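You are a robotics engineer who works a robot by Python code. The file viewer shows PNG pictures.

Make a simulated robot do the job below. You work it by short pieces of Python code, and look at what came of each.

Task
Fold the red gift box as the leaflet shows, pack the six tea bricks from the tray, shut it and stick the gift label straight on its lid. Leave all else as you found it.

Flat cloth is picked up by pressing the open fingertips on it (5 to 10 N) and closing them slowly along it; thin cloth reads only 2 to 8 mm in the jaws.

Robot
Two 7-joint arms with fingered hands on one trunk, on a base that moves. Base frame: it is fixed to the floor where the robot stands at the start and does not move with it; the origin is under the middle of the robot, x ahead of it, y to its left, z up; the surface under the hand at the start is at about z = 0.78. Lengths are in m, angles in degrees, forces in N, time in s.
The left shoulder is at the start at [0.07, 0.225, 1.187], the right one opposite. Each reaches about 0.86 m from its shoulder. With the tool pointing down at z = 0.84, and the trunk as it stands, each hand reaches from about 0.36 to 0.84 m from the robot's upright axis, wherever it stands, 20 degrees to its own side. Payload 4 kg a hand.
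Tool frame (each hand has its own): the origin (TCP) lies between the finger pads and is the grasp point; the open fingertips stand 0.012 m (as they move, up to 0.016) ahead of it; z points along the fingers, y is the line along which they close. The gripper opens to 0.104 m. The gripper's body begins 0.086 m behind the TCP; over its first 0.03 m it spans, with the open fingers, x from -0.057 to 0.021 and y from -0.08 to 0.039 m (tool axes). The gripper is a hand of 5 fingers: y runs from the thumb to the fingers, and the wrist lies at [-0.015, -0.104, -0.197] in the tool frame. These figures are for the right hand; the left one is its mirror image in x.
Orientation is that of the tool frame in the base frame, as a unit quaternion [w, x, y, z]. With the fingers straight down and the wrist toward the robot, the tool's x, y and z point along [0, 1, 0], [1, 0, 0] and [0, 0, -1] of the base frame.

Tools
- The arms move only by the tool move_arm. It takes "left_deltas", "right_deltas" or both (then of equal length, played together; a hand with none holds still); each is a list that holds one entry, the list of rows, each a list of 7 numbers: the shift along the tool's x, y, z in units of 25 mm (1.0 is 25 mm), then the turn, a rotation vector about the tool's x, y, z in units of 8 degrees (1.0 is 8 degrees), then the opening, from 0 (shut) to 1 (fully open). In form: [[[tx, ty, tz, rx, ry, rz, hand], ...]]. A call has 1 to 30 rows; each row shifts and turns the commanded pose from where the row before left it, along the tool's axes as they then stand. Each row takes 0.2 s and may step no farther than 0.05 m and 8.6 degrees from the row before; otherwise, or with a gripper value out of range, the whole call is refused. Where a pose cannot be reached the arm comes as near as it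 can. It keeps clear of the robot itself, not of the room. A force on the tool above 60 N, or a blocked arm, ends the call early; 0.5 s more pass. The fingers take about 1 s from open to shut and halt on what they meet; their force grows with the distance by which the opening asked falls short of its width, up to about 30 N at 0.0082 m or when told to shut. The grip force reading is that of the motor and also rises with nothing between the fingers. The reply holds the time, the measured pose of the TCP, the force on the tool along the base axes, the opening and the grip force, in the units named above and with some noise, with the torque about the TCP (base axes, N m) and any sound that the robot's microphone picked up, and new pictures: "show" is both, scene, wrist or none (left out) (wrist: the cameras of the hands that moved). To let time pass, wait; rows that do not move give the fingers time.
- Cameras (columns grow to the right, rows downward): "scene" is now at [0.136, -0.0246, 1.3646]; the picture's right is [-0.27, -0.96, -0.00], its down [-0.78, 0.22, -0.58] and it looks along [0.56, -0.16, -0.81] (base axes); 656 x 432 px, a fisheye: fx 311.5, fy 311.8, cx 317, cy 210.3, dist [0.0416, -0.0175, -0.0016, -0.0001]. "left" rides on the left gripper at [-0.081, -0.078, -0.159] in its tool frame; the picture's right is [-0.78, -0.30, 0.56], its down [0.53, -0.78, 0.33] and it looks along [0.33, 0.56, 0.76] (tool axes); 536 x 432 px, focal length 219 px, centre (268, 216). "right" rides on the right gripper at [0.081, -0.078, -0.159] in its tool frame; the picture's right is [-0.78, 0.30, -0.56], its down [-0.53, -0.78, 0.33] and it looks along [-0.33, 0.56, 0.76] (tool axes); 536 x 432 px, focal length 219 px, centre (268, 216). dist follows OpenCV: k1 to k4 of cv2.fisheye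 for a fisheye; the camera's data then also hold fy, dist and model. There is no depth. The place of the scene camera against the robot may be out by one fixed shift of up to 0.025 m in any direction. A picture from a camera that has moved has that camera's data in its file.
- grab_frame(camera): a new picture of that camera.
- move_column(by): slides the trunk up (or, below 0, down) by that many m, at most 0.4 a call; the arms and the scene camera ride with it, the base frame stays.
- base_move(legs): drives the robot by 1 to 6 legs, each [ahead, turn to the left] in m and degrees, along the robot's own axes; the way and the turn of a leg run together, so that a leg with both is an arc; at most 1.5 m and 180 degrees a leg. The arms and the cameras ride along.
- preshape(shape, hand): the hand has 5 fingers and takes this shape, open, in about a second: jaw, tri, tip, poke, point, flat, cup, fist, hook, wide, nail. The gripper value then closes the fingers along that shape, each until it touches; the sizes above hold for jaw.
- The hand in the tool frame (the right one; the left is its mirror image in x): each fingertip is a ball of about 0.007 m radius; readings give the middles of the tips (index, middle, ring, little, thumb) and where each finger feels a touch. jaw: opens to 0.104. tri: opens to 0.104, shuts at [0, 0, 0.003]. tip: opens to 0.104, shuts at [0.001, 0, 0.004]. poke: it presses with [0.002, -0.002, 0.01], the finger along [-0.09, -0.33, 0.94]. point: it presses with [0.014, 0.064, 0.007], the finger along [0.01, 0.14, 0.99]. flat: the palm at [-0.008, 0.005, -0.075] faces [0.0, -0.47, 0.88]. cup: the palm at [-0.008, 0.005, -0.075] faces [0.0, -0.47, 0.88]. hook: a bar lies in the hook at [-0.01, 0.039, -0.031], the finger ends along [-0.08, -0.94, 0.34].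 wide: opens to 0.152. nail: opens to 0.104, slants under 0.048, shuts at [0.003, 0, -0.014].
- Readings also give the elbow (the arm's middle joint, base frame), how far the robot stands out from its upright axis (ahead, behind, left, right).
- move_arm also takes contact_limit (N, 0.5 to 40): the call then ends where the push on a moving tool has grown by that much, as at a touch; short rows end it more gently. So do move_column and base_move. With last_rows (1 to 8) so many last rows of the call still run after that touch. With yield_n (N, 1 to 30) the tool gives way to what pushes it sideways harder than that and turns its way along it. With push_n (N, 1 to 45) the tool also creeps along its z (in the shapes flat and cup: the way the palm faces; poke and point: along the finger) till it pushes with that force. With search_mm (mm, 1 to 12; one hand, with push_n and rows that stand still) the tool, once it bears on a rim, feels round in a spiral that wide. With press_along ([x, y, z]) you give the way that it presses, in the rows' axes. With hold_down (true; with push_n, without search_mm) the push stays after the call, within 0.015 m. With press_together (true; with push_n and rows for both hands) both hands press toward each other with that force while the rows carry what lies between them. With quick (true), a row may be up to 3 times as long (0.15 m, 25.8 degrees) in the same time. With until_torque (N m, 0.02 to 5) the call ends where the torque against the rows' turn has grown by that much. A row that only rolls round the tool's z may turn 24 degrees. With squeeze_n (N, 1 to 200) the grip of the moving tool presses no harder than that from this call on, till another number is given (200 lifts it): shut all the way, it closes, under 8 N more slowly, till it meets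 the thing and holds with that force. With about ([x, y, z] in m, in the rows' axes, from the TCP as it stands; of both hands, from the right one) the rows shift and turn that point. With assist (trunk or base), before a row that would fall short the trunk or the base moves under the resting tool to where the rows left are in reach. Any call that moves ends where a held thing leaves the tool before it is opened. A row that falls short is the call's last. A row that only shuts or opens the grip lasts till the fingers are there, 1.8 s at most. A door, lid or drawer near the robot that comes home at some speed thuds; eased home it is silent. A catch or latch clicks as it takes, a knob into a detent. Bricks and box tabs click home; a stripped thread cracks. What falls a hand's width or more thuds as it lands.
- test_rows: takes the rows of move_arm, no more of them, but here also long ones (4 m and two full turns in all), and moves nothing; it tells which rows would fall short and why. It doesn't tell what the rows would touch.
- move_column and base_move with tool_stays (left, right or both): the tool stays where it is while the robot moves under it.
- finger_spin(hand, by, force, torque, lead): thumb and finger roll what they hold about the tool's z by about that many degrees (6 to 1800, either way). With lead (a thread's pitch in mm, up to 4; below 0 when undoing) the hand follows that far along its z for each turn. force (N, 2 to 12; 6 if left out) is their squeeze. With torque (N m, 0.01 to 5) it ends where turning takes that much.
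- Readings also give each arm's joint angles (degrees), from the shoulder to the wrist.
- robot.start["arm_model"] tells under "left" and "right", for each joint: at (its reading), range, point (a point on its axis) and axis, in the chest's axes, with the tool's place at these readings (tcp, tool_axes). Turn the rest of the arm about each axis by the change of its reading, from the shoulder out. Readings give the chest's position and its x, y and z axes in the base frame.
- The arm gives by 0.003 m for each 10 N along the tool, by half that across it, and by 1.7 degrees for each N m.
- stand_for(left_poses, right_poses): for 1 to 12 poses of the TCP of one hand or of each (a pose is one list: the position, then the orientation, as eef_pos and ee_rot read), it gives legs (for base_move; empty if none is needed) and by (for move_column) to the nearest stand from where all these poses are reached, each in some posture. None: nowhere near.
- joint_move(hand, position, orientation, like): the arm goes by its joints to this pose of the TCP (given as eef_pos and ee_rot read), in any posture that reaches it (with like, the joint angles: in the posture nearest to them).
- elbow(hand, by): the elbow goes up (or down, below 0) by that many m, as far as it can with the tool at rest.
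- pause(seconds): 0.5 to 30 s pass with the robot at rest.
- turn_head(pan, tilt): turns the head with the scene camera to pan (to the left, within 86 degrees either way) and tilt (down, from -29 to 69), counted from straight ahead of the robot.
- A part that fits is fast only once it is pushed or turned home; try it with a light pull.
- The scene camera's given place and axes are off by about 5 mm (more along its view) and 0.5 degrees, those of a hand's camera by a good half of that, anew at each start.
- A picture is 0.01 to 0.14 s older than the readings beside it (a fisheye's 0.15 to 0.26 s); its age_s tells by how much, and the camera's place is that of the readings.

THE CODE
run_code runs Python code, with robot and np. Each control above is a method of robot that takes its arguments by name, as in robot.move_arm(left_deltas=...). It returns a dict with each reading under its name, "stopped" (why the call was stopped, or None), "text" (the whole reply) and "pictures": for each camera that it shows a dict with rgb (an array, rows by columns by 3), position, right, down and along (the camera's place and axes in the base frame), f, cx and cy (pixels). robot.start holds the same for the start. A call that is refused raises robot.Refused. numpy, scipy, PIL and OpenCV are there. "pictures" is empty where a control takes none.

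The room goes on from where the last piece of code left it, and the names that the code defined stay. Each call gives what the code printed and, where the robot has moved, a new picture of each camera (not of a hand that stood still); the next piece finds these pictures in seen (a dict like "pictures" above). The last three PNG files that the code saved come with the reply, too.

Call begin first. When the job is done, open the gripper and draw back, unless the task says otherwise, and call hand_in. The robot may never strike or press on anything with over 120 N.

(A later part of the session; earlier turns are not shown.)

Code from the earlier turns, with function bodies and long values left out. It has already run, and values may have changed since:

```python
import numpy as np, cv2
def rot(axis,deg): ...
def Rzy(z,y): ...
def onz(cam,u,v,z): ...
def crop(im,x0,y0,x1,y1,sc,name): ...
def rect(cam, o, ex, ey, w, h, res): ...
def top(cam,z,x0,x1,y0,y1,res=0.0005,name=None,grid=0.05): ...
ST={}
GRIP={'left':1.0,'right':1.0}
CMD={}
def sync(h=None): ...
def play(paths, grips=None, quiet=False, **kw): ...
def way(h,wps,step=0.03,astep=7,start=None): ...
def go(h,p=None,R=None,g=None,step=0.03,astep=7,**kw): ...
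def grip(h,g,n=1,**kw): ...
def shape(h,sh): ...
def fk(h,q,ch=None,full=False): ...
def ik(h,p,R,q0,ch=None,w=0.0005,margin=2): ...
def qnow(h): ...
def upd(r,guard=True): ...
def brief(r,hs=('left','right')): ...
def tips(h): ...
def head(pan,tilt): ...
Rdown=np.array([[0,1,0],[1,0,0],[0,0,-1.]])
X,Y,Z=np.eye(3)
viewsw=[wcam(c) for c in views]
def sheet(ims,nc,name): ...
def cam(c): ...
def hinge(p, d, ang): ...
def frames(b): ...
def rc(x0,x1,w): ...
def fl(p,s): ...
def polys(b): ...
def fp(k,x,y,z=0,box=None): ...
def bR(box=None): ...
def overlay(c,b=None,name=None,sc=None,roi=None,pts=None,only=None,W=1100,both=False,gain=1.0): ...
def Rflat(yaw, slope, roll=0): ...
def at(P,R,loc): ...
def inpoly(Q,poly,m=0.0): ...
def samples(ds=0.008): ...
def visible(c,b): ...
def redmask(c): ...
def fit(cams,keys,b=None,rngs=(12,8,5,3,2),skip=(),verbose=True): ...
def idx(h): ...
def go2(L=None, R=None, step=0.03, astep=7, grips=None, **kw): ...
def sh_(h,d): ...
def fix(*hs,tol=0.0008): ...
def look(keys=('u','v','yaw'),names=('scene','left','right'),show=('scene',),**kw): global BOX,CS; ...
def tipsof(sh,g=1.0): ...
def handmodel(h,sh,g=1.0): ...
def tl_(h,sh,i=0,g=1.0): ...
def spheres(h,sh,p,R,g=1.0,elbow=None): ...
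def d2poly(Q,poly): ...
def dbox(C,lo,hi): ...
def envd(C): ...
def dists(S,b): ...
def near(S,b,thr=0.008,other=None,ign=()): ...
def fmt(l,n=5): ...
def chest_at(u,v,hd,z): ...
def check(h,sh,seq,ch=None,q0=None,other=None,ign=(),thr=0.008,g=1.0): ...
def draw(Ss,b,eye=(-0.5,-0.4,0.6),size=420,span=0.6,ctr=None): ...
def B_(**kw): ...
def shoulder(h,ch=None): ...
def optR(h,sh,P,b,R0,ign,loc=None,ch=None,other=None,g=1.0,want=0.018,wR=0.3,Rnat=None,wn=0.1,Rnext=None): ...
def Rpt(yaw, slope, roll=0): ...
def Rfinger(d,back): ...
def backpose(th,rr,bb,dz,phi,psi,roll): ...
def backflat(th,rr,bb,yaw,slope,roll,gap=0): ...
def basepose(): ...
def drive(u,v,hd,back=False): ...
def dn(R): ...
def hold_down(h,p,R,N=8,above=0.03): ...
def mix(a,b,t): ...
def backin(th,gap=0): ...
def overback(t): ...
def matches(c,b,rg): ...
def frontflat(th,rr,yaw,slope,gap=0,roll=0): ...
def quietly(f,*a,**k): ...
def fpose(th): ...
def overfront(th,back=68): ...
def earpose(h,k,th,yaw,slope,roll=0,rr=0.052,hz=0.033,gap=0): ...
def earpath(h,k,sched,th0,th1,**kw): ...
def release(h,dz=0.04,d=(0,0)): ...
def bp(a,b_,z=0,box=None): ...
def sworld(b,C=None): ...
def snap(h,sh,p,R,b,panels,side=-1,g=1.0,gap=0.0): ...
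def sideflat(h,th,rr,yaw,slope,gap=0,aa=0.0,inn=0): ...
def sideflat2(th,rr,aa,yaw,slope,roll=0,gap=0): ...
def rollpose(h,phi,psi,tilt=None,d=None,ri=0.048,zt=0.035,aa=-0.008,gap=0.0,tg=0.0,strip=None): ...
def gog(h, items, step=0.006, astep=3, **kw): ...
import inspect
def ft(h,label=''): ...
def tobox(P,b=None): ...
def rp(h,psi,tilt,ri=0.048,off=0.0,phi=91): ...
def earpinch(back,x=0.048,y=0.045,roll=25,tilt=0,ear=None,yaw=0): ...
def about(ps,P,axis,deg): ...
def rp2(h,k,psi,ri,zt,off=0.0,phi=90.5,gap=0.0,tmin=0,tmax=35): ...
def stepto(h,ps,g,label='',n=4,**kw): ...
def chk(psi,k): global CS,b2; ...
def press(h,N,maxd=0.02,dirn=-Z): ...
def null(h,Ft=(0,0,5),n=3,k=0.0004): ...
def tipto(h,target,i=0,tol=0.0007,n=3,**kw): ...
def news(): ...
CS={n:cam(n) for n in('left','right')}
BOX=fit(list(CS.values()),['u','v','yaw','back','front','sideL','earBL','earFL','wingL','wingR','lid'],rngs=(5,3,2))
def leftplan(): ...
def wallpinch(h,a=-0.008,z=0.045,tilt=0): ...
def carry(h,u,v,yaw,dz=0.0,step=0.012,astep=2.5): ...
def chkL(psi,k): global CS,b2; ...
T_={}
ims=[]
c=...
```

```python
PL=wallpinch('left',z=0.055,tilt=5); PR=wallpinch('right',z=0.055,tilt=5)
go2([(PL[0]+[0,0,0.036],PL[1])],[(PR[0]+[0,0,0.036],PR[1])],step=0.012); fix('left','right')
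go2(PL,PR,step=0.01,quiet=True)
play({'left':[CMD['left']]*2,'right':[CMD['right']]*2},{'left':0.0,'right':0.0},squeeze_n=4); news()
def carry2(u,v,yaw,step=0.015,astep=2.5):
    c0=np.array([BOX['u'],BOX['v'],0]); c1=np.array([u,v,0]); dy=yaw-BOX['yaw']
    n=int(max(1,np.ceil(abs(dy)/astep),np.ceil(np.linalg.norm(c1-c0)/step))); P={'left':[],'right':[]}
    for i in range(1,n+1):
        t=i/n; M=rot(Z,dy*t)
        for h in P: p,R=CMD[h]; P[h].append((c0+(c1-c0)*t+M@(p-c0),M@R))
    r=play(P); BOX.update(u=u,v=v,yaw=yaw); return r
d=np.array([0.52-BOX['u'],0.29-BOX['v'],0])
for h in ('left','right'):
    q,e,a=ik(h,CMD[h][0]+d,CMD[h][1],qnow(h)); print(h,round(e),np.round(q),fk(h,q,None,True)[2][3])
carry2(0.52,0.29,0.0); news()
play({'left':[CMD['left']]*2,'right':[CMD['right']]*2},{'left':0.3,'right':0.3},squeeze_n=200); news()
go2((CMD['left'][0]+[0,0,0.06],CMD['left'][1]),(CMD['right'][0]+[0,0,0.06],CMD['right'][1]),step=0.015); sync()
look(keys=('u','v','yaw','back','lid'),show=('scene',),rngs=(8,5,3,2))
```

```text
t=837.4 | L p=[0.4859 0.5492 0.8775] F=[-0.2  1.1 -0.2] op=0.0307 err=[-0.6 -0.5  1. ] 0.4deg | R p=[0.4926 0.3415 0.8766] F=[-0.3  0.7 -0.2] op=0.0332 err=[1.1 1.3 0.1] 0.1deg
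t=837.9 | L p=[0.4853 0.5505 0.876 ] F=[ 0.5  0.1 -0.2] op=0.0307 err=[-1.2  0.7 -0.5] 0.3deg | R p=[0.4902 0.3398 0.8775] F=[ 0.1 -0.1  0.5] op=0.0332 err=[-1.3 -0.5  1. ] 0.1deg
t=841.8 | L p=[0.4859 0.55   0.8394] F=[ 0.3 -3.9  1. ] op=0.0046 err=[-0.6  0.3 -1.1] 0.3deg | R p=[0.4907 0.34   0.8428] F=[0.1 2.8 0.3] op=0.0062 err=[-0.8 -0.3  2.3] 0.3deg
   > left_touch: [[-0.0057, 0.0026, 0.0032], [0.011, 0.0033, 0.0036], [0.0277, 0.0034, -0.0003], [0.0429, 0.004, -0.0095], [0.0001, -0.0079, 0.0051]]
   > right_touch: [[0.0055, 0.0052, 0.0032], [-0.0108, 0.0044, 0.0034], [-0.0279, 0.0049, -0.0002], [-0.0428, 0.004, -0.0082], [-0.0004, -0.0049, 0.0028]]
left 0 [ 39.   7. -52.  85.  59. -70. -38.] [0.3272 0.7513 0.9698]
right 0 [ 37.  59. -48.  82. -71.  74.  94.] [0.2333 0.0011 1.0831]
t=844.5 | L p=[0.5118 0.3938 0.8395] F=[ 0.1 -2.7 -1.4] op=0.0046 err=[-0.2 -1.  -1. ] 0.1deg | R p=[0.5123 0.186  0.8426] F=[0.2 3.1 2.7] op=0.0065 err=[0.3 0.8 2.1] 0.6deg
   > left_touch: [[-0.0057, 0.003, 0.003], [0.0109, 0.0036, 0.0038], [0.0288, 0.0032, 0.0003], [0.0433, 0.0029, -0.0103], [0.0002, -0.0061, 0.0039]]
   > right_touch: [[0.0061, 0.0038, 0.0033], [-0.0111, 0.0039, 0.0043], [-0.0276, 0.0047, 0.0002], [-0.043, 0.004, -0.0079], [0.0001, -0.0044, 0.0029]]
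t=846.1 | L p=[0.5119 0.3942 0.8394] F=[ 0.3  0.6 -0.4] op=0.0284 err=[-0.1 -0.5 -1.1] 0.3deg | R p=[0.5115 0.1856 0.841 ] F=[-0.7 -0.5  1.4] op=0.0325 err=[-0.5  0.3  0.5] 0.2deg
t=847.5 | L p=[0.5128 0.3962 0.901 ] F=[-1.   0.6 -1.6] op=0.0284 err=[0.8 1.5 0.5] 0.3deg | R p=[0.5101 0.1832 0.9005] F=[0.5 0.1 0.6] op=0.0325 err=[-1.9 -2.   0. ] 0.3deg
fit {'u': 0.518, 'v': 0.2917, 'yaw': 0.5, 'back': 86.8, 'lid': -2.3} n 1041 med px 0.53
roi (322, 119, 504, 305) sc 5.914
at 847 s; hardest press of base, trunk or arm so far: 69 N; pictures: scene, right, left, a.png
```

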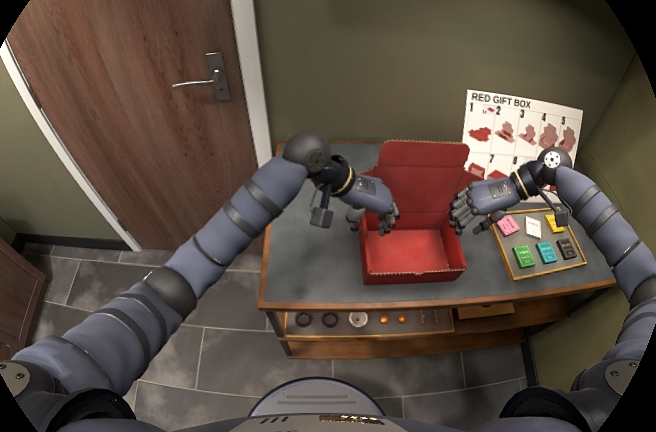

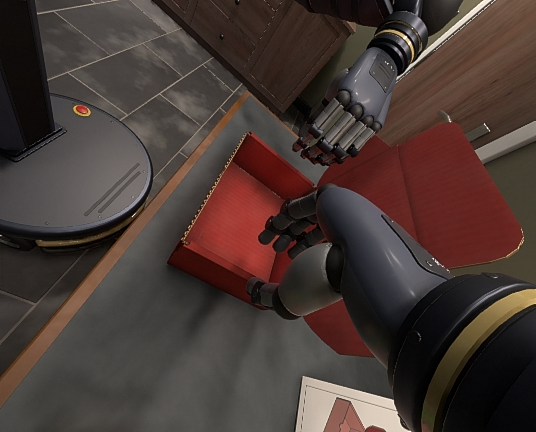

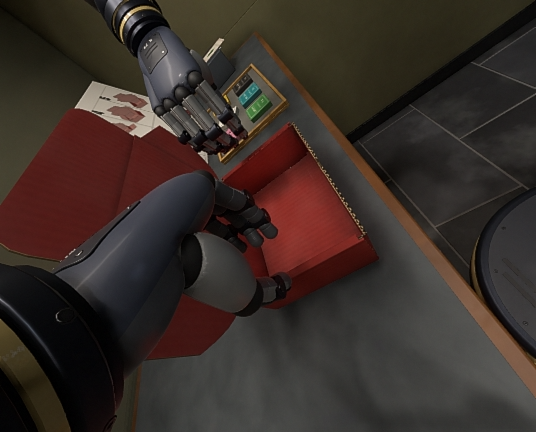

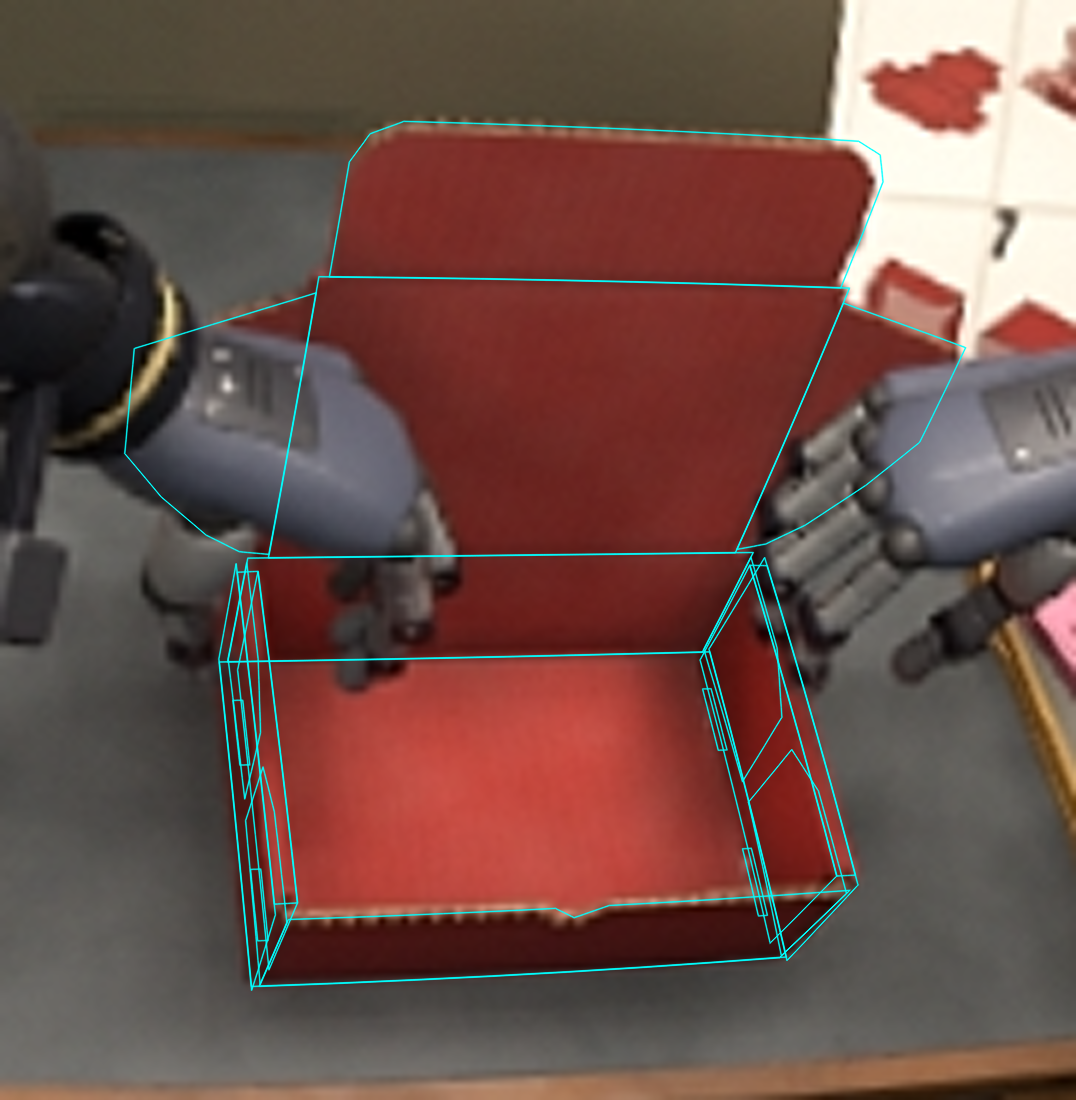

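```python
names=['ft','tobox','stepto','about','rp2','press','null','tipto','news','wallpinch','carry','carry2','rollpose','hold_down','release','fix','gog','go2','look','snap','mix','Rflat','Rpt','at','dn','drive','basepose','sn','sheet','B_','quietly','sols','cam']
open('/workdir/helpers8.py','w').write('\n'.join(inspect.getsource(globals()[n]) for n in names))
RL0=rot(Z,20)@Rzy(-Z,-Y); RR0=rot(Z,-20)@Rzy(-Z,Y)
go2([(np.array([0.46,0.45,0.93]),CMD['left'][1]),(np.array([0.43,0.64,0.92]),RL0)],[(np.array([0.46,0.22,0.93]),CMD['right'][1]),(np.array([0.43,0.36,0.92]),RR0)],step=0.03)
print(ST['stands out'],ST['left_elbow'],ST['right_elbow'])
ims=[]
for pan in (85,-85):
    r=head(pan,45); ims.append(r['pictures']['scene']['rgb'])
head(0,53); sheet(ims,2,'a.png')
```

```text
t=850.5 | L p=[0.4313 0.6388 0.9194] F=[0.  0.6 0. ] op=0.0284 err=[ 1.3 -1.2 -0.6] 0.2deg | R p=[0.4318 0.36   0.9215] F=[ 0.5 -0.4 -0.1] op=0.0325 err=[ 1.8 -0.   1.5] 0.5deg
[0.458, 0.27, 0.54, 0.579] [0.2188 0.9636 1.0139] [ 0.239  -0.003   1.0929]
at 857 s; hardest press of base, trunk or arm so far: 69 N; pictures: scene, right, left, a.png
```

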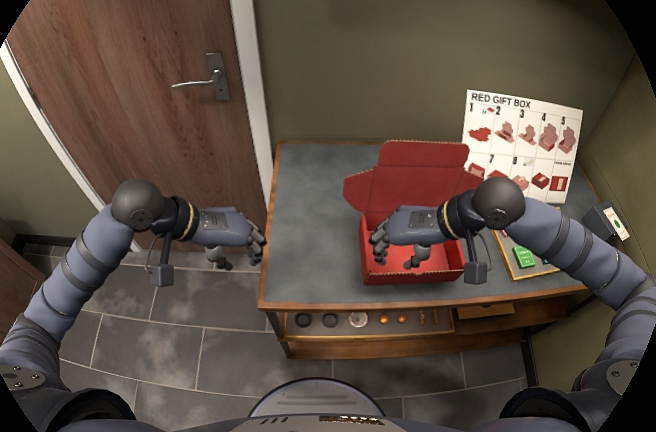

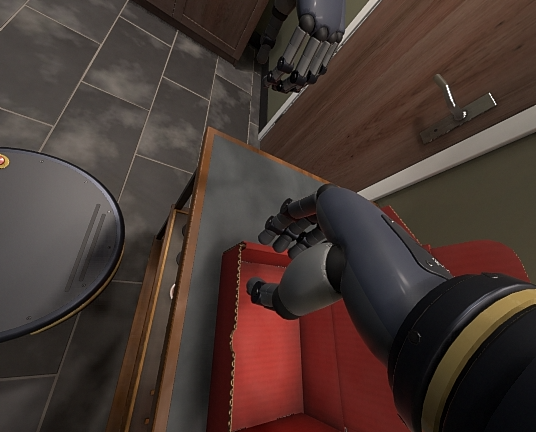

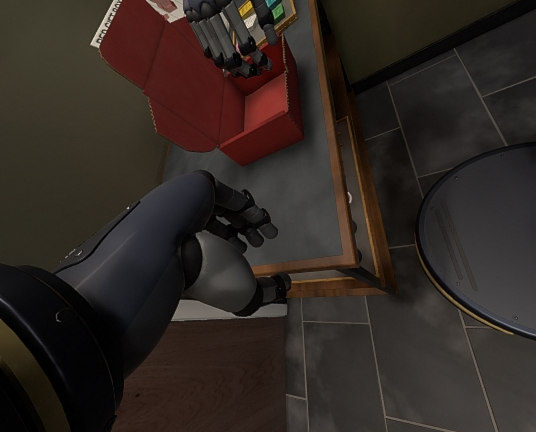

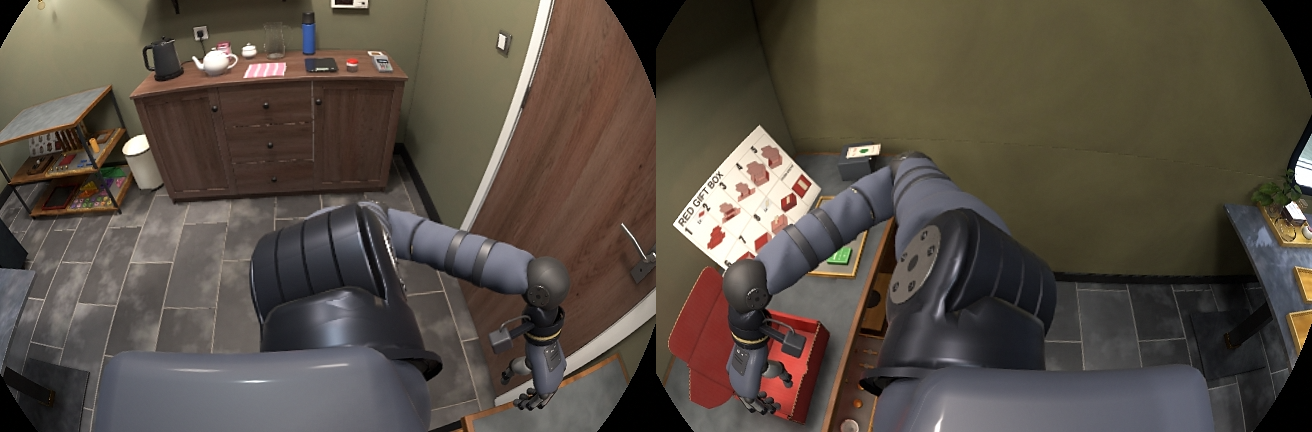

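```python
cs=[]
for pan in (85,-85):
    head(pan,45); cs.append(cam('scene'))
head(0,53)
print(onz(cs[0],35,272,0.76),onz(cs[0],5,385,0.76),onz(cs[0],88,372,0),onz(cs[1],569,205,0.76),onz(cs[1],640,375,0.76),onz(cs[1],538,310,0),onz(cs[1],552,378,0))
for h,sg in (('left',1),('right',-1)):
  for lat,yw,pit,z in ((0.2,-15,25,0.92),(0.15,-25,25,0.92),(0.2,-15,40,0.92)):
    p=np.array([0.44,0.501+sg*lat,z]); R=rot(Z,sg*yw)@rot(Y,-pit)@Rdown; q=qnow(h)
    for p_,R_ in way(h,[(p,R)],0.03,7): q,e,a=ik(h,p_,R_,q)
    print(h,lat,yw,pit,round(e),np.round(q),fk(h,q,None,True)[2][3])
```

```text
[-0.7794  1.0574  0.76  ] [-0.7487  0.6692  0.76  ] [-1.0429  0.9467  0.    ] [-0.8147 -0.3625  0.76  ] [-0.8227  0.3296  0.76  ] [-1.1119 -0.3031  0.    ] [-1.09    0.1088 -0.    ]
left 0.2 -15 25 12 [ 33.  76. -78. 142. -21. -51.  89.] [0.1673 1.0429 1.14  ]
left 0.15 -25 25 6 [ -3.  59. -35. 142.   0. -46.  50.] [0.1191 1.0025 1.0368]
left 0.2 -15 40 0 [-36.  20.   2. 140.  19. -25.  -2.] [-0.0548  0.8384  0.9562]
right 0.2 -15 25 12 [ -25.   12.    6.  142. -153.   55.  170.] [-0.0026  0.2045  0.9177]
right 0.15 -25 25 7 [ -21.   16.   -2.  142. -153.   58.  170.] [0.0196 0.1871 0.9147]
right 0.2 -15 40 0 [ -36.   15.    4.  140. -153.   27.  169.] [-0.0584  0.1867  0.9509]
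at 864 s; hardest press of base, trunk or arm so far: 69 N; pictures: scene
```

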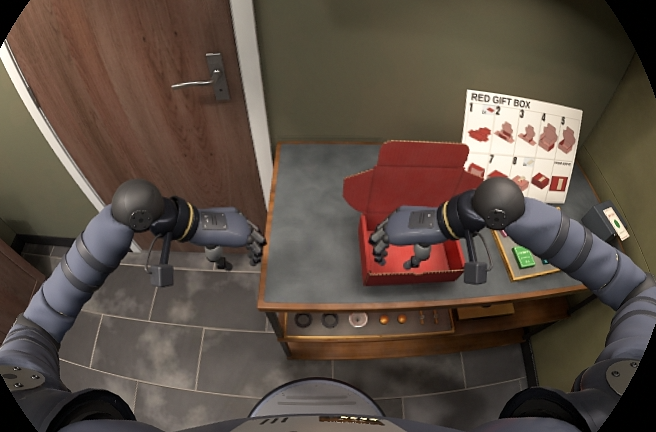

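```python
for h in ('left','right'):
    r=upd(robot.elbow(hand=h,by=-0.15)); print(h,ST[h+'_elbow'],qnow(h),ST['stands out'])
sync()
u0,v0,h0=basepose(); print(u0,v0,h0)
r=upd(robot.base_move(legs=[[-0.12,0],[0,float(-90-h0)],[float(v0-0.18),0],[0,90]])); sync(); brief(r); print(basepose(),ST['stands out'])
```

```text
left [0.1908 0.8015 0.9074] [  10.2   13.6   -4.3  128.2   51.2 -108.7  -35.9] [0.458, 0.27, 0.362, 0.578]
right [0.1978 0.1123 0.9454] [  13.    31.2  -14.1  128.3 -118.    93.7  154.3] [0.458, 0.27, 0.362, 0.465]
0.04297549602093334 0.5008122569803526 0.3000000000000007
t=878.1 | L p=[0.3091 0.3264 0.9199] F=[ 1.4 -0.5 -0.1] op=0.0284 err=[0. 0. 0.] 0.0deg | R p=[0.3154 0.0471 0.9228] F=[-0.  -1.1  0.5] op=0.0325 err=[0. 0. 0.] 0.0deg
(np.float64(-0.0759205631081849), np.float64(0.1773396969021209), 1.5999999999999996) [0.457, 0.27, 0.363, 0.466]
at 878 s; hardest press of base, trunk or arm so far: 69 N; pictures: scene, right, left
```

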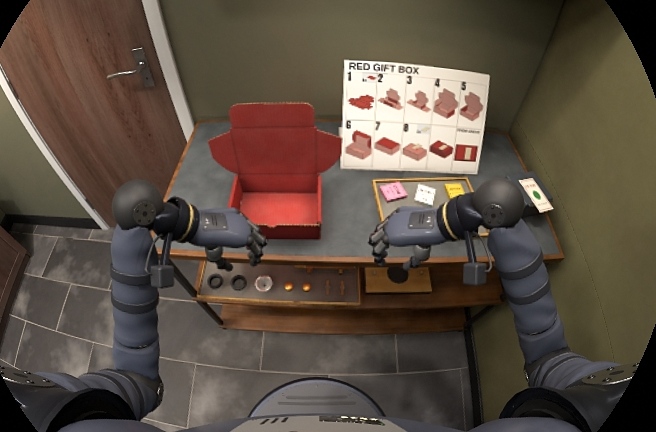

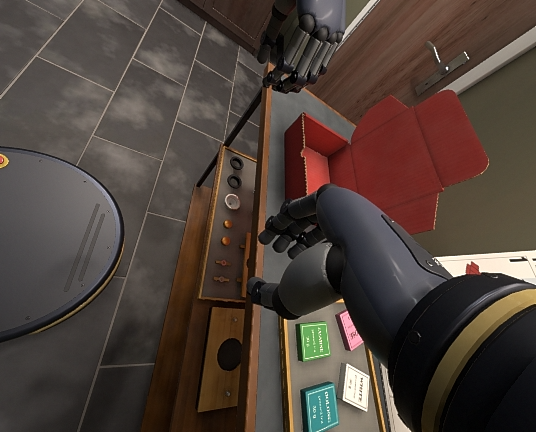

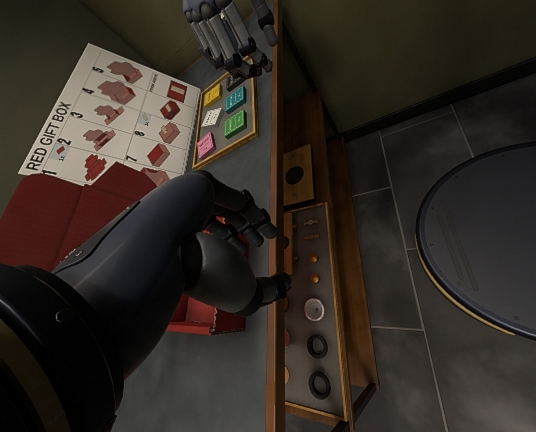

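```python
BV=[cam(n) for n in('right','left')]
r=upd(robot.base_move(legs=[[0.07,-1.6]])); sync(); print(basepose())
go('right',np.array([0.42,0.10,0.93]),rot(Z,-10)@Rzy(-Z,Y))
head(-25,50)
BV+= [cam(n) for n in('scene','right','left')]
ims=[top(c,0.805,0.43,0.69,-0.29,0.07,res=0.0005) for c in (BV[2],BV[3])]
sheet(ims,2,'a.png')
look(keys=('u','v','yaw','back','lid'),show=(),rngs=(8,5,3,2))
print(type(viewsw),len(viewsw), [ (k,type(v)) for k,v in viewsw.items()][:12] if isinstance(viewsw,dict) else [v['position'] for v in viewsw])
```

```text
(np.float64(-0.010767599022425028), np.float64(0.1826209155909921), -0.1999999999999993)
t=880.9 | R p=[0.4211 0.1006 0.9305] F=[-0.5 -0.6  0.3] op=0.0325 err=[1.1 0.6 0.5] 0.3deg
fit {'u': 0.5194, 'v': 0.2915, 'yaw': 0.2, 'back': 87.5, 'lid': -2.7} n 784 med px 0.53
<class 'list'> 4 [array([ 0.5467, -0.1672,  1.1074]), array([ 0.5493, -0.063 ,  1.1085]), array([0.5467, 0.028 , 1.1079]), array([ 0.5547, -0.2462,  1.1088])]
at 882 s; hardest press of base, trunk or arm so far: 69 N; pictures: scene, right, left, a.png
```

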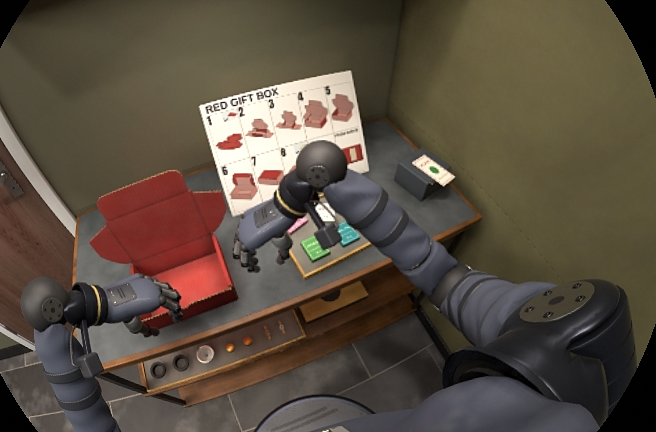

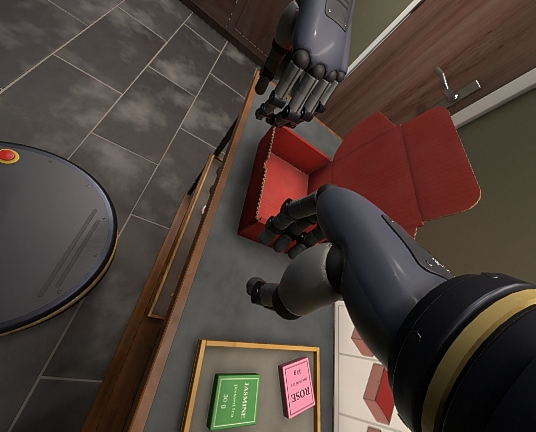

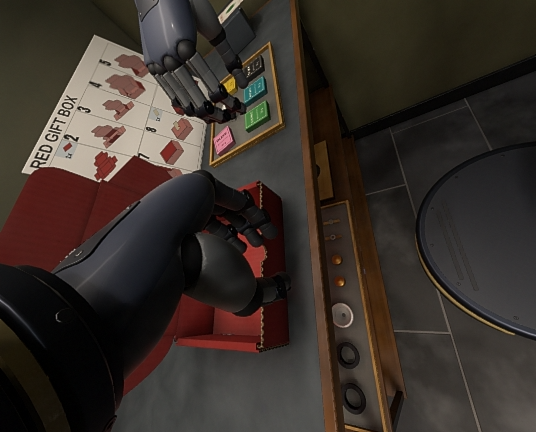

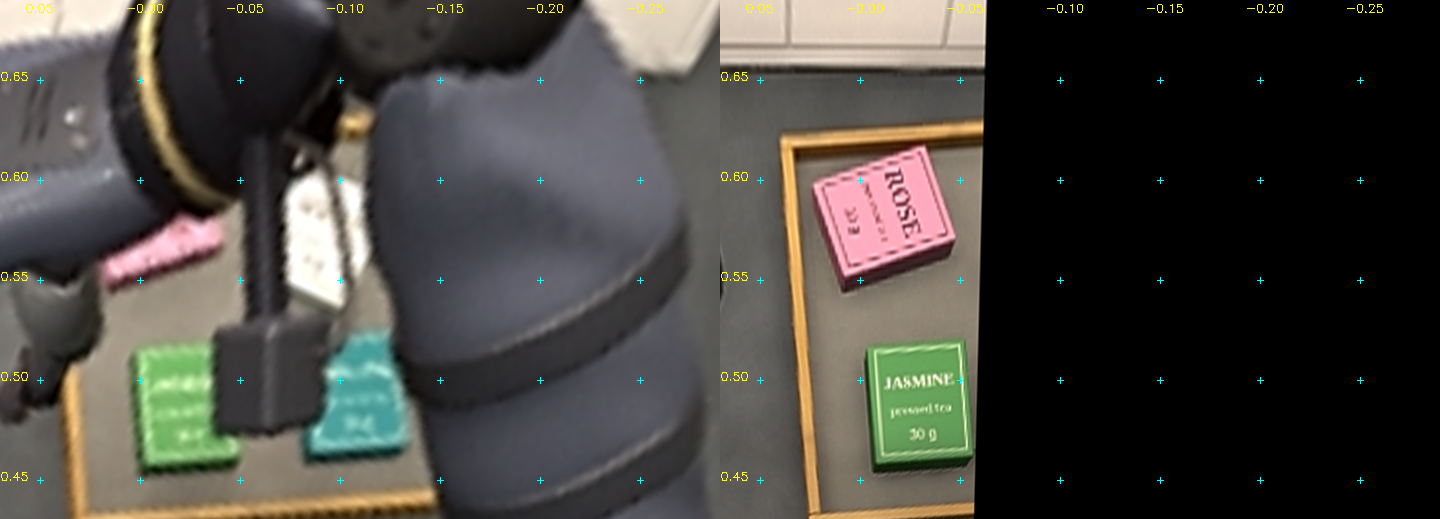

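```python
Rv=rot(Z,-15)@Rzy(-Z,Y)
wp=[np.array([0.50,0.05,0.90]),np.array([0.57,0.03,0.90]),np.array([0.57,-0.07,0.90]),np.array([0.50,-0.09,0.90]),np.array([0.55,-0.15,0.90])]
q=qnow('right')
for p in wp:
    q,e,a=ik('right',p,Rv,q); el=fk('right',q,None,True)[2][3]; print(round(e),np.round(q),el,fmt(near(spheres('right','jaw',p,Rv,0.3,el),BOX,0.03)))
TV=[]
for p in wp:
    go('right',p,Rv,quiet=True); grip('right',GRIP['right'],quiet=True); TV.append(cam('right')); print(ST['right_elbow'])
    if ST['right_elbow'][1]<-0.40: break
sheet([top(c,0.80,0.42,0.66,-0.28,0.06,res=0.0006) for c in TV]+[top(BV[2],0.80,0.42,0.66,-0.28,0.06,res=0.0006)],3,'a.png')
```

```text
0 [  30.   24.  -22.  100. -118.   91.  139.] [ 0.2319 -0.1742  0.967 ] 
0 [  40.   21.  -23.   82. -117.   90.  130.] [ 0.2764 -0.1593  0.9952] 
0 [  40.   30.  -17.   77. -111.   93.  120.] [ 0.2611 -0.2042  1.0088] 
0 [  27.   36.  -10.   94. -106.   94.  124.] [ 0.1994 -0.2381  0.989 ] 
0 [  37.   37.  -11.   75. -106.   96.  112.] [ 0.2375 -0.2396  1.0178] 
[ 0.234  -0.1766  0.9694]
[ 0.2798 -0.1607  0.9993]
[ 0.2619 -0.2062  1.0087]
[ 0.1986 -0.2408  0.9928]
[ 0.2387 -0.2387  1.0196]
at 890 s; hardest press of base, trunk or arm so far: 69 N; pictures: scene, right, a.png
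```

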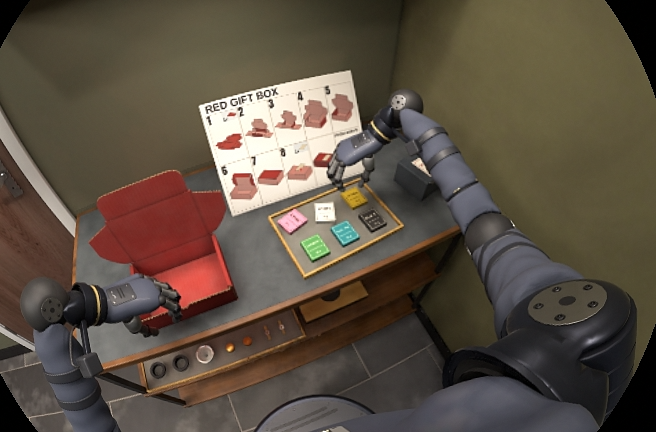

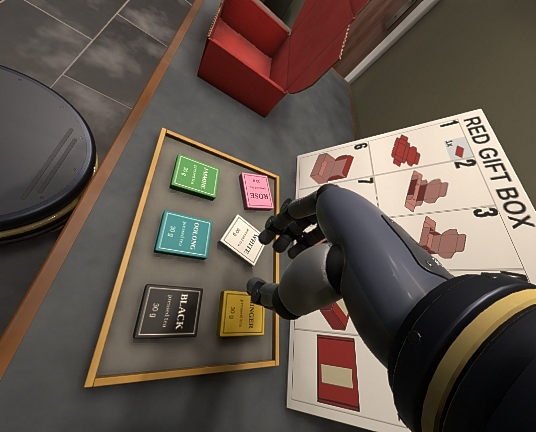

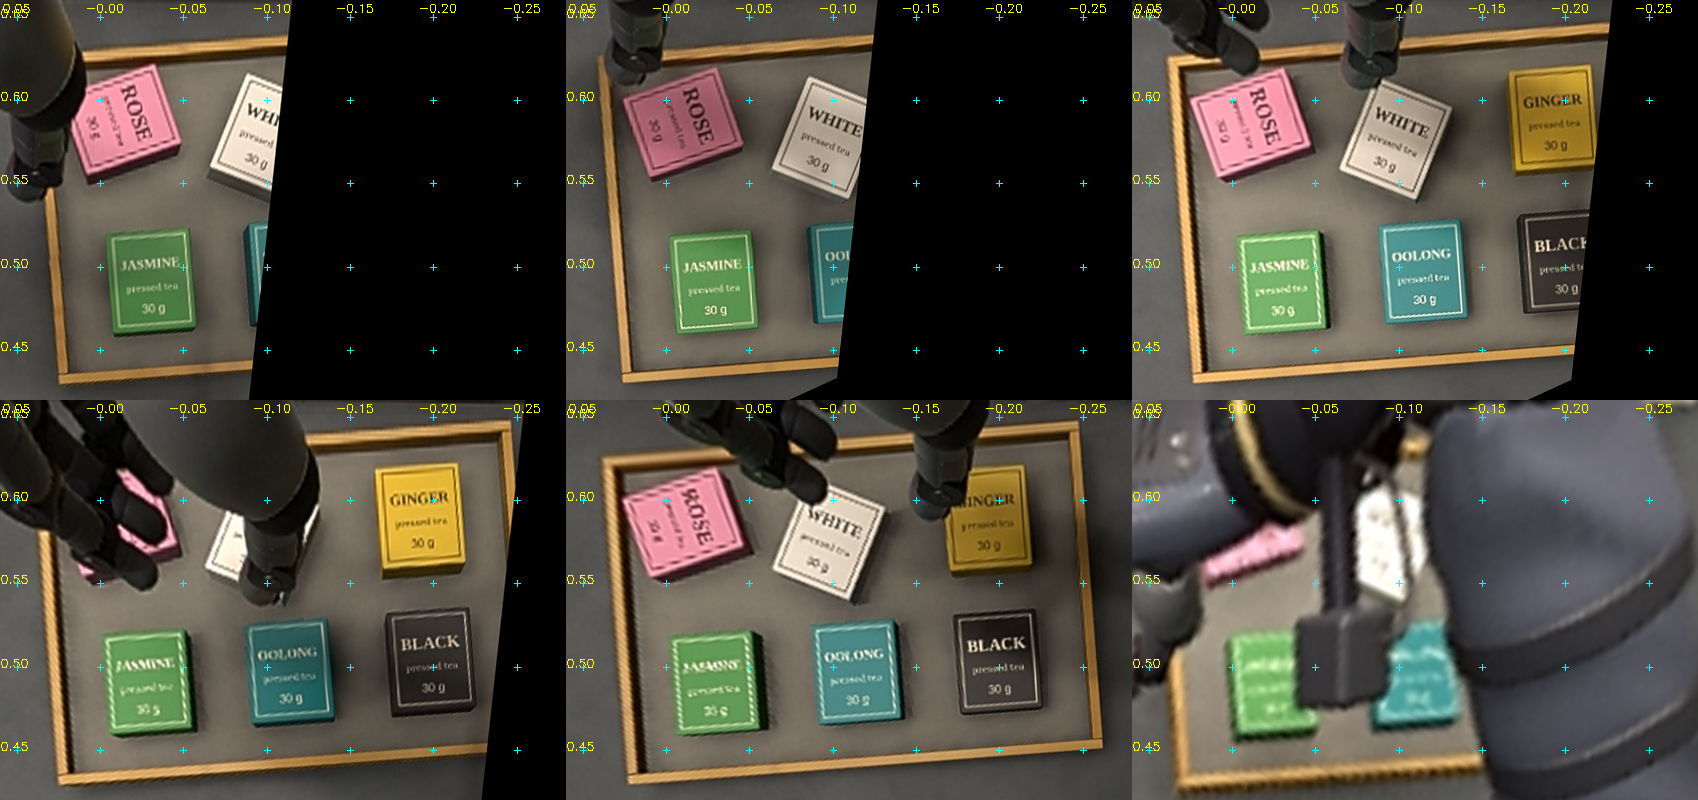

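```python
def ncc(a,b):
    a=a.astype(float).mean(2); b=b.astype(float).mean(2); a=a-a.mean(); b=b-b.mean(); return (a*b).sum()/np.sqrt((a*a).sum()*(b*b).sum()+1e-9)
def sweep(cs,u,v,r,zs):
    out=[]
    for z in zs:
        P=[top(c,z,u-r,u+r,v-r,v+r,res=0.0005,grid=0) for c in cs]; out.append(np.mean([ncc(P[i],P[j]) for i in range(len(P)) for j in range(i)]))
    return zs[int(np.argmax(out))],max(out)
zs=np.arange(0.785,0.815,0.0005)
print('jasmine',sweep(TV,0.49,-0.03,0.02,zs),'oolong',sweep(TV[2:],0.497,-0.113,0.02,zs),'rose',sweep([TV[1],TV[2],TV[4]],0.585,-0.012,0.018,zs))
print('rim FL',sweep(TV,0.434,0.022,0.012,zs),'rim left',sweep(TV[1:],0.53,0.03,0.006,zs))
sheet([top(TV[4],0.799,0.42,0.66,-0.28,0.06,res=0.0003,grid=0.02)],1,'a.png')
crop(TV[0],150,180,400,432,4,'b.png')
```

```text
jasmine (np.float64(0.803499999999998), np.float64(0.5458817152578095)) oolong (np.float64(0.8019999999999982), np.float64(0.6171871396641248)) rose (np.float64(0.7999999999999984), np.float64(0.7221201862703802))
rim FL (np.float64(0.7969999999999987), np.float64(0.756097309166341)) rim left (np.float64(0.794499999999999), np.float64(0.7690711266719564))
at 890 s; hardest press of base, trunk or arm so far: 69 N; pictures: a.png, b.png
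```

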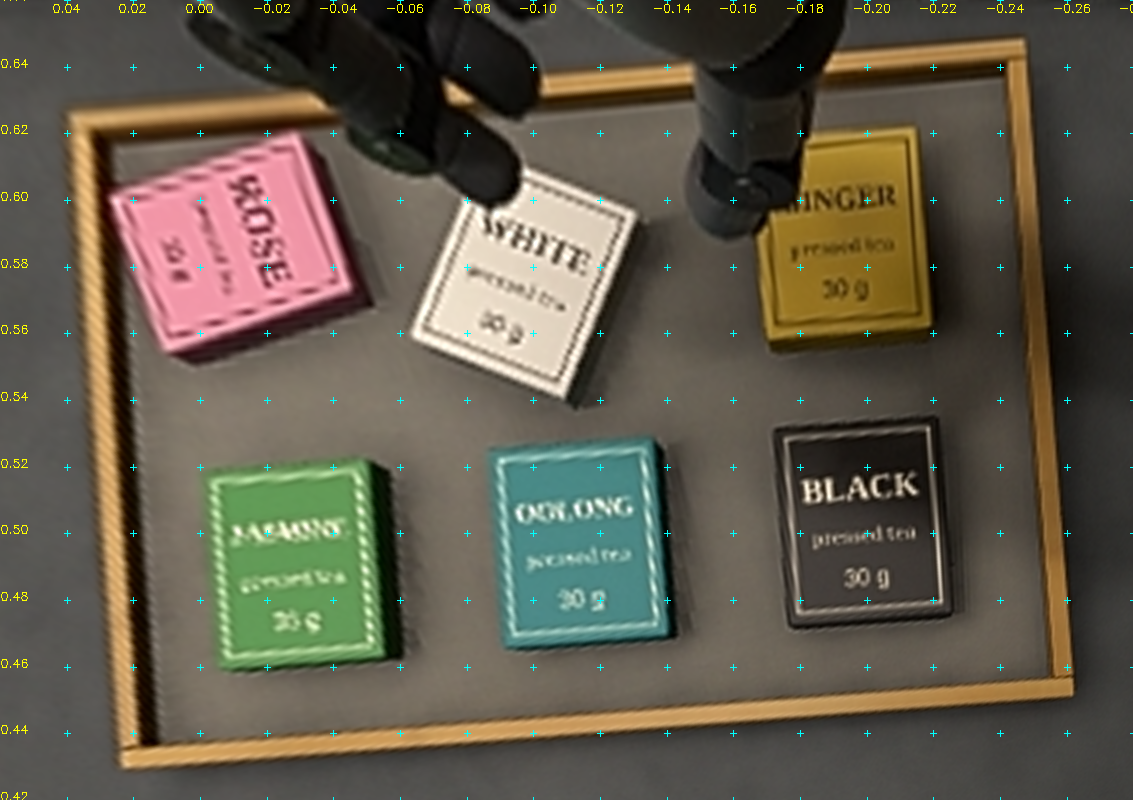

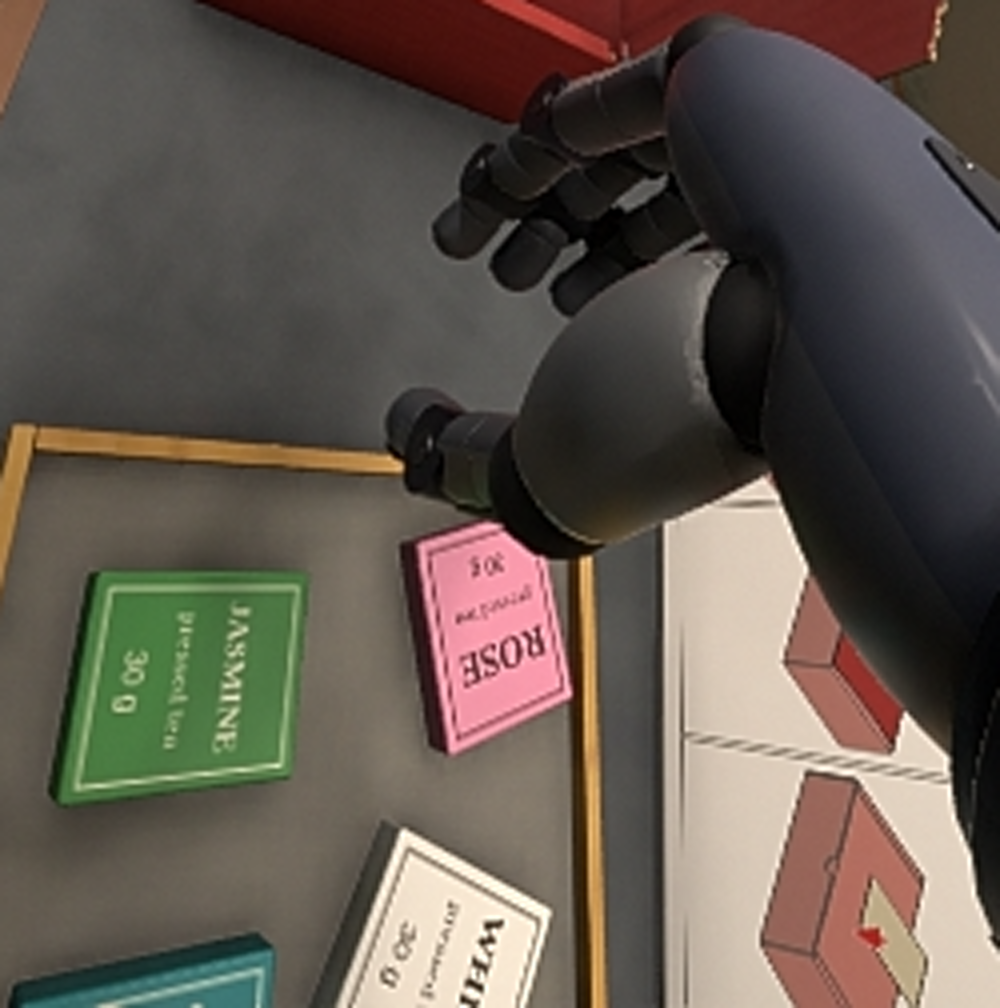

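```python
BR=dict(JASMINE=(0.4908,-0.0285,4.3),OOLONG=(0.4968,-0.1142,4.4),BLACK=(0.503,-0.199,4.3),GINGER=(0.5888,-0.193,4.5),WHITE=(0.577,-0.098,-22.5),ROSE=(0.5863,-0.0103,-70.9))
shape('right','tri'); grip('right',0.6,n=2); print(np.array(ST['right_fingertips']))
def Rg(yaw,roll=0): return rot(Z,yaw)@rot(Y,-roll)@Rzy(-Z,Y)
for a_,b_,roll in ((0.01,0.03,0),(0.02,0.03,5),(0.02,0.04,5),(0.02,-0.03,5),(0.02,-0.04,5),(-0.03,0.035,5),(-0.03,-0.035,5)):
    ps=at(bp(a_,b_,0.0115),Rg(BOX['yaw'],roll),[0,0,0.004]); q,e,a=ik('right',*ps,qnow('right'))
    print(a_,b_,roll,round(e),np.round(q),fmt(near(spheres('right','tri',*ps,0.56,fk('right',q,None,True)[2][3]),BOX,0.012,ign=(('base',''),('table',''))),4))
for n,(u,v,yw) in BR.items():
    ps=at([u,v,0.796],Rg(yw,3),[0,0,0.004]); q,e,a=ik('right',*ps,qnow('right')); el=fk('right',q,None,True)[2][3]
    print(n,round(e),np.round(q),el,fmt(near(spheres('right','tri',*ps,0.6,el),BOX,0.05,ign=(('table',''),)),3))
u,v,yw=BR['BLACK']; go('right',*at([u,v,0.835],Rg(yw,3),[0,0,0.004])); fix('right')
c=cam('right'); tp=tips('right'); print(tp[[0,1,4]])
im=top(c,0.801,u-0.07,u+0.07,v-0.08,v+0.08,res=0.0002,grid=0.02,name='a.png')
```

```text
t=890.6 | R p=[ 0.5529 -0.1515  0.8984] F=[-0.8 -0.2  0.2] op=0.0968 err=[ 2.9 -1.5 -1.6] 0.4deg
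t=891.9 | R p=[ 0.553  -0.1515  0.8984] F=[-0.5 -0.6  0.6] op=0.0626 err=[ 3.  -1.5 -1.6] 0.4deg
[[ 0.009   0.0376  0.0041]
 [-0.0076  0.0382  0.0038]
 [-0.0248 -0.0071 -0.0549]
 [-0.0358 -0.0081 -0.0618]
 [ 0.0002 -0.0374  0.0038]]
0.01 0.03 0 0 [  51.   -6.  -59.   51. -113.   62.  129.] innL/middle1:9 innL/middle2:9 lid/palm:10
0.02 0.03 5 0 [  47.   -7.  -52.   54. -123.   63.  127.] lid/palm:8 innL/middle1:9 innL/middle2:9 back/little1:10
0.02 0.04 5 0 [  50.   -6.  -59.   52. -117.   59.  129.] innL/middle1:-1 innL/middle2:-1 earBL/middle1:3 earBL/middle2:3
0.02 -0.03 5 0 [  45.    3.  -53.   64. -118.   65.  127.] lid/palm:8 back/little1:10 back/little2:10 lid/little1:10
0.02 -0.04 5 0 [  44.    4.  -51.   65. -119.   66.  126.] innR/thumb1:3 stripR/thumb1:3 innR/thumb2:5 stripR/thumb2:5
-0.03 0.035 5 0 [  43.   -1.  -59.   69. -125.   63.  138.] innL/middle1:4 innL/middle2:4 earFL/middle1:8 earFL/middle2:8
-0.03 -0.035 5 0 [  39.    8.  -54.   79. -123.   67.  135.] innR/thumb1:8 stripR/thumb1:8 innR/thumb2:10 stripR/thumb2:10
JASMINE 0 [  25.   30.  -22.   84. -109.   88.  103.] [ 0.2026 -0.2049  0.9666] 
OOLONG 0 [  26.   35.  -17.   76. -104.   91.   92.] [ 0.1992 -0.2333  0.9848] 
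BLACK 0 [  31.   39.  -14.   63. -102.   95.   80.] [ 0.2088 -0.2525  1.0078] 
GINGER 0 [  56.   28.  -22.   23. -111.   92.   64.] [ 0.318  -0.1935  1.0721] 
WHITE 0 [  32.   29.  -16.   69. -114.   78.  113.] [ 0.2309 -0.2023  0.9828] 
ROSE 1 [  20.   11.  -11.   90. -162.   71.  170.] [ 0.193  -0.1039  0.9222] leaflet/middle2:47 leaflet/middle3:47
t=893.3 | R p=[ 0.5035 -0.2001  0.8392] F=[-0.   0.1 -1.6] op=0.0628 err=[ 0.7 -1.1  0.2] 0.1deg
t=893.8 | R p=[ 0.5032 -0.1977  0.839 ] F=[0.6 0.2 0.2] op=0.0628 err=[0.4 1.3 0. ] 0.2deg
[[ 0.4917 -0.1609  0.8343]
 [ 0.5082 -0.159   0.8355]
 [ 0.5063 -0.2369  0.836 ]]
at 894 s; hardest press of base, trunk or arm so far: 69 N; pictures: scene, right, a.png
```

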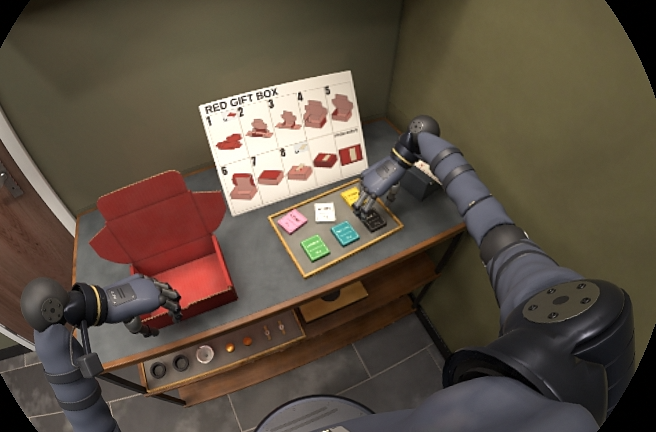

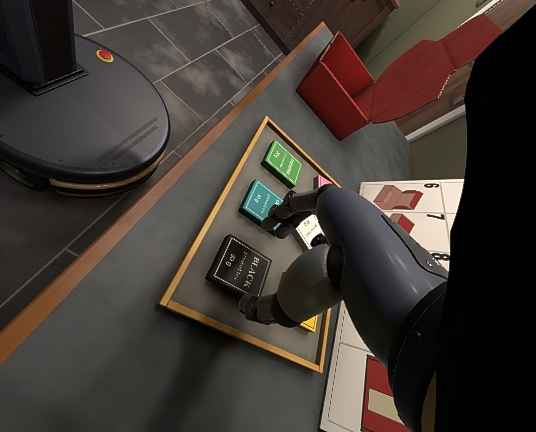

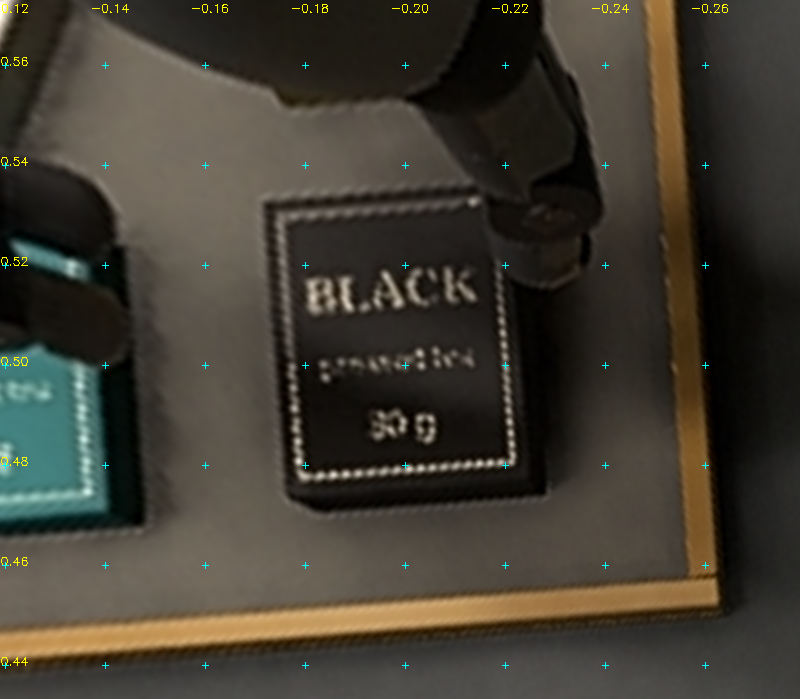

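```python
def pick(n,off=0.0,roll=3,z=0.7962,g=0.6,hover=0.835):
    u,v,yw=BR[n]; c=np.array([u,v,0])+rot(Z,yw)@np.array([-off,0,0]); R=Rg(yw,roll)
    go('right',*at(c+[0,0,hover],R,[0,0,0.004]),g=g,quiet=True); fix('right')
    go('right',*at(c+[0,0,z+0.008],R,[0,0,0.004]),step=0.015,quiet=True)
    tp=tips('right')[[0,1,4]]; mid=(tp[0]+tp[1])/4+tp[2]/2; e=c+[0,0,z+0.008]-mid
    r=go('right',CMD['right'][0]+np.clip(e,-0.004,0.004)-[0,0,0.008],step=0.004,contact_limit=3,quiet=True)
    print('tips',tips('right')[[0,1,4]].ravel())
    grip('right',0.3,n=2,squeeze_n=6); print('grip force',ST['right_grip_force'])
    go('right',CMD['right'][0]+[0,0,0.03],step=0.008); news()
pick('BLACK',off=0.011,roll=4)
```

```text
t=895.2 | R p=[ 0.4913 -0.1993  0.8406] F=[0.6 0.2 0.4] op=0.0628 err=[-0.5  0.5  1.6] 0.3deg
tips [ 0.4811 -0.1607  0.7966  0.4976 -0.1588  0.7981  0.4962 -0.2367  0.7984]
t=898.4 | R p=[ 0.4926 -0.1978  0.8013] F=[ 0.6  0.2 -0.3] op=0.0463 err=[0.1 0.3 0.6] 0.3deg
   > right_touch: [[0.0095, 0.0255, 0.0046], [-0.0086, 0.0247, 0.0041], -, -, [0.0003, -0.0259, 0.003]]
grip force 5.6
t=899.6 | R p=[ 0.4901 -0.1985  0.8308] F=[ 0.1  0.1 -0.3] op=0.0459 err=[-2.4 -0.4  0.1] 0.3deg
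   > right_touch: [[0.0088, 0.0246, 0.0037], [-0.0087, 0.0235, 0.0041], -, -, [0.0001, -0.0257, 0.003]]
at 900 s; hardest press of base, trunk or arm so far: 69 N; pictures: scene, right
```

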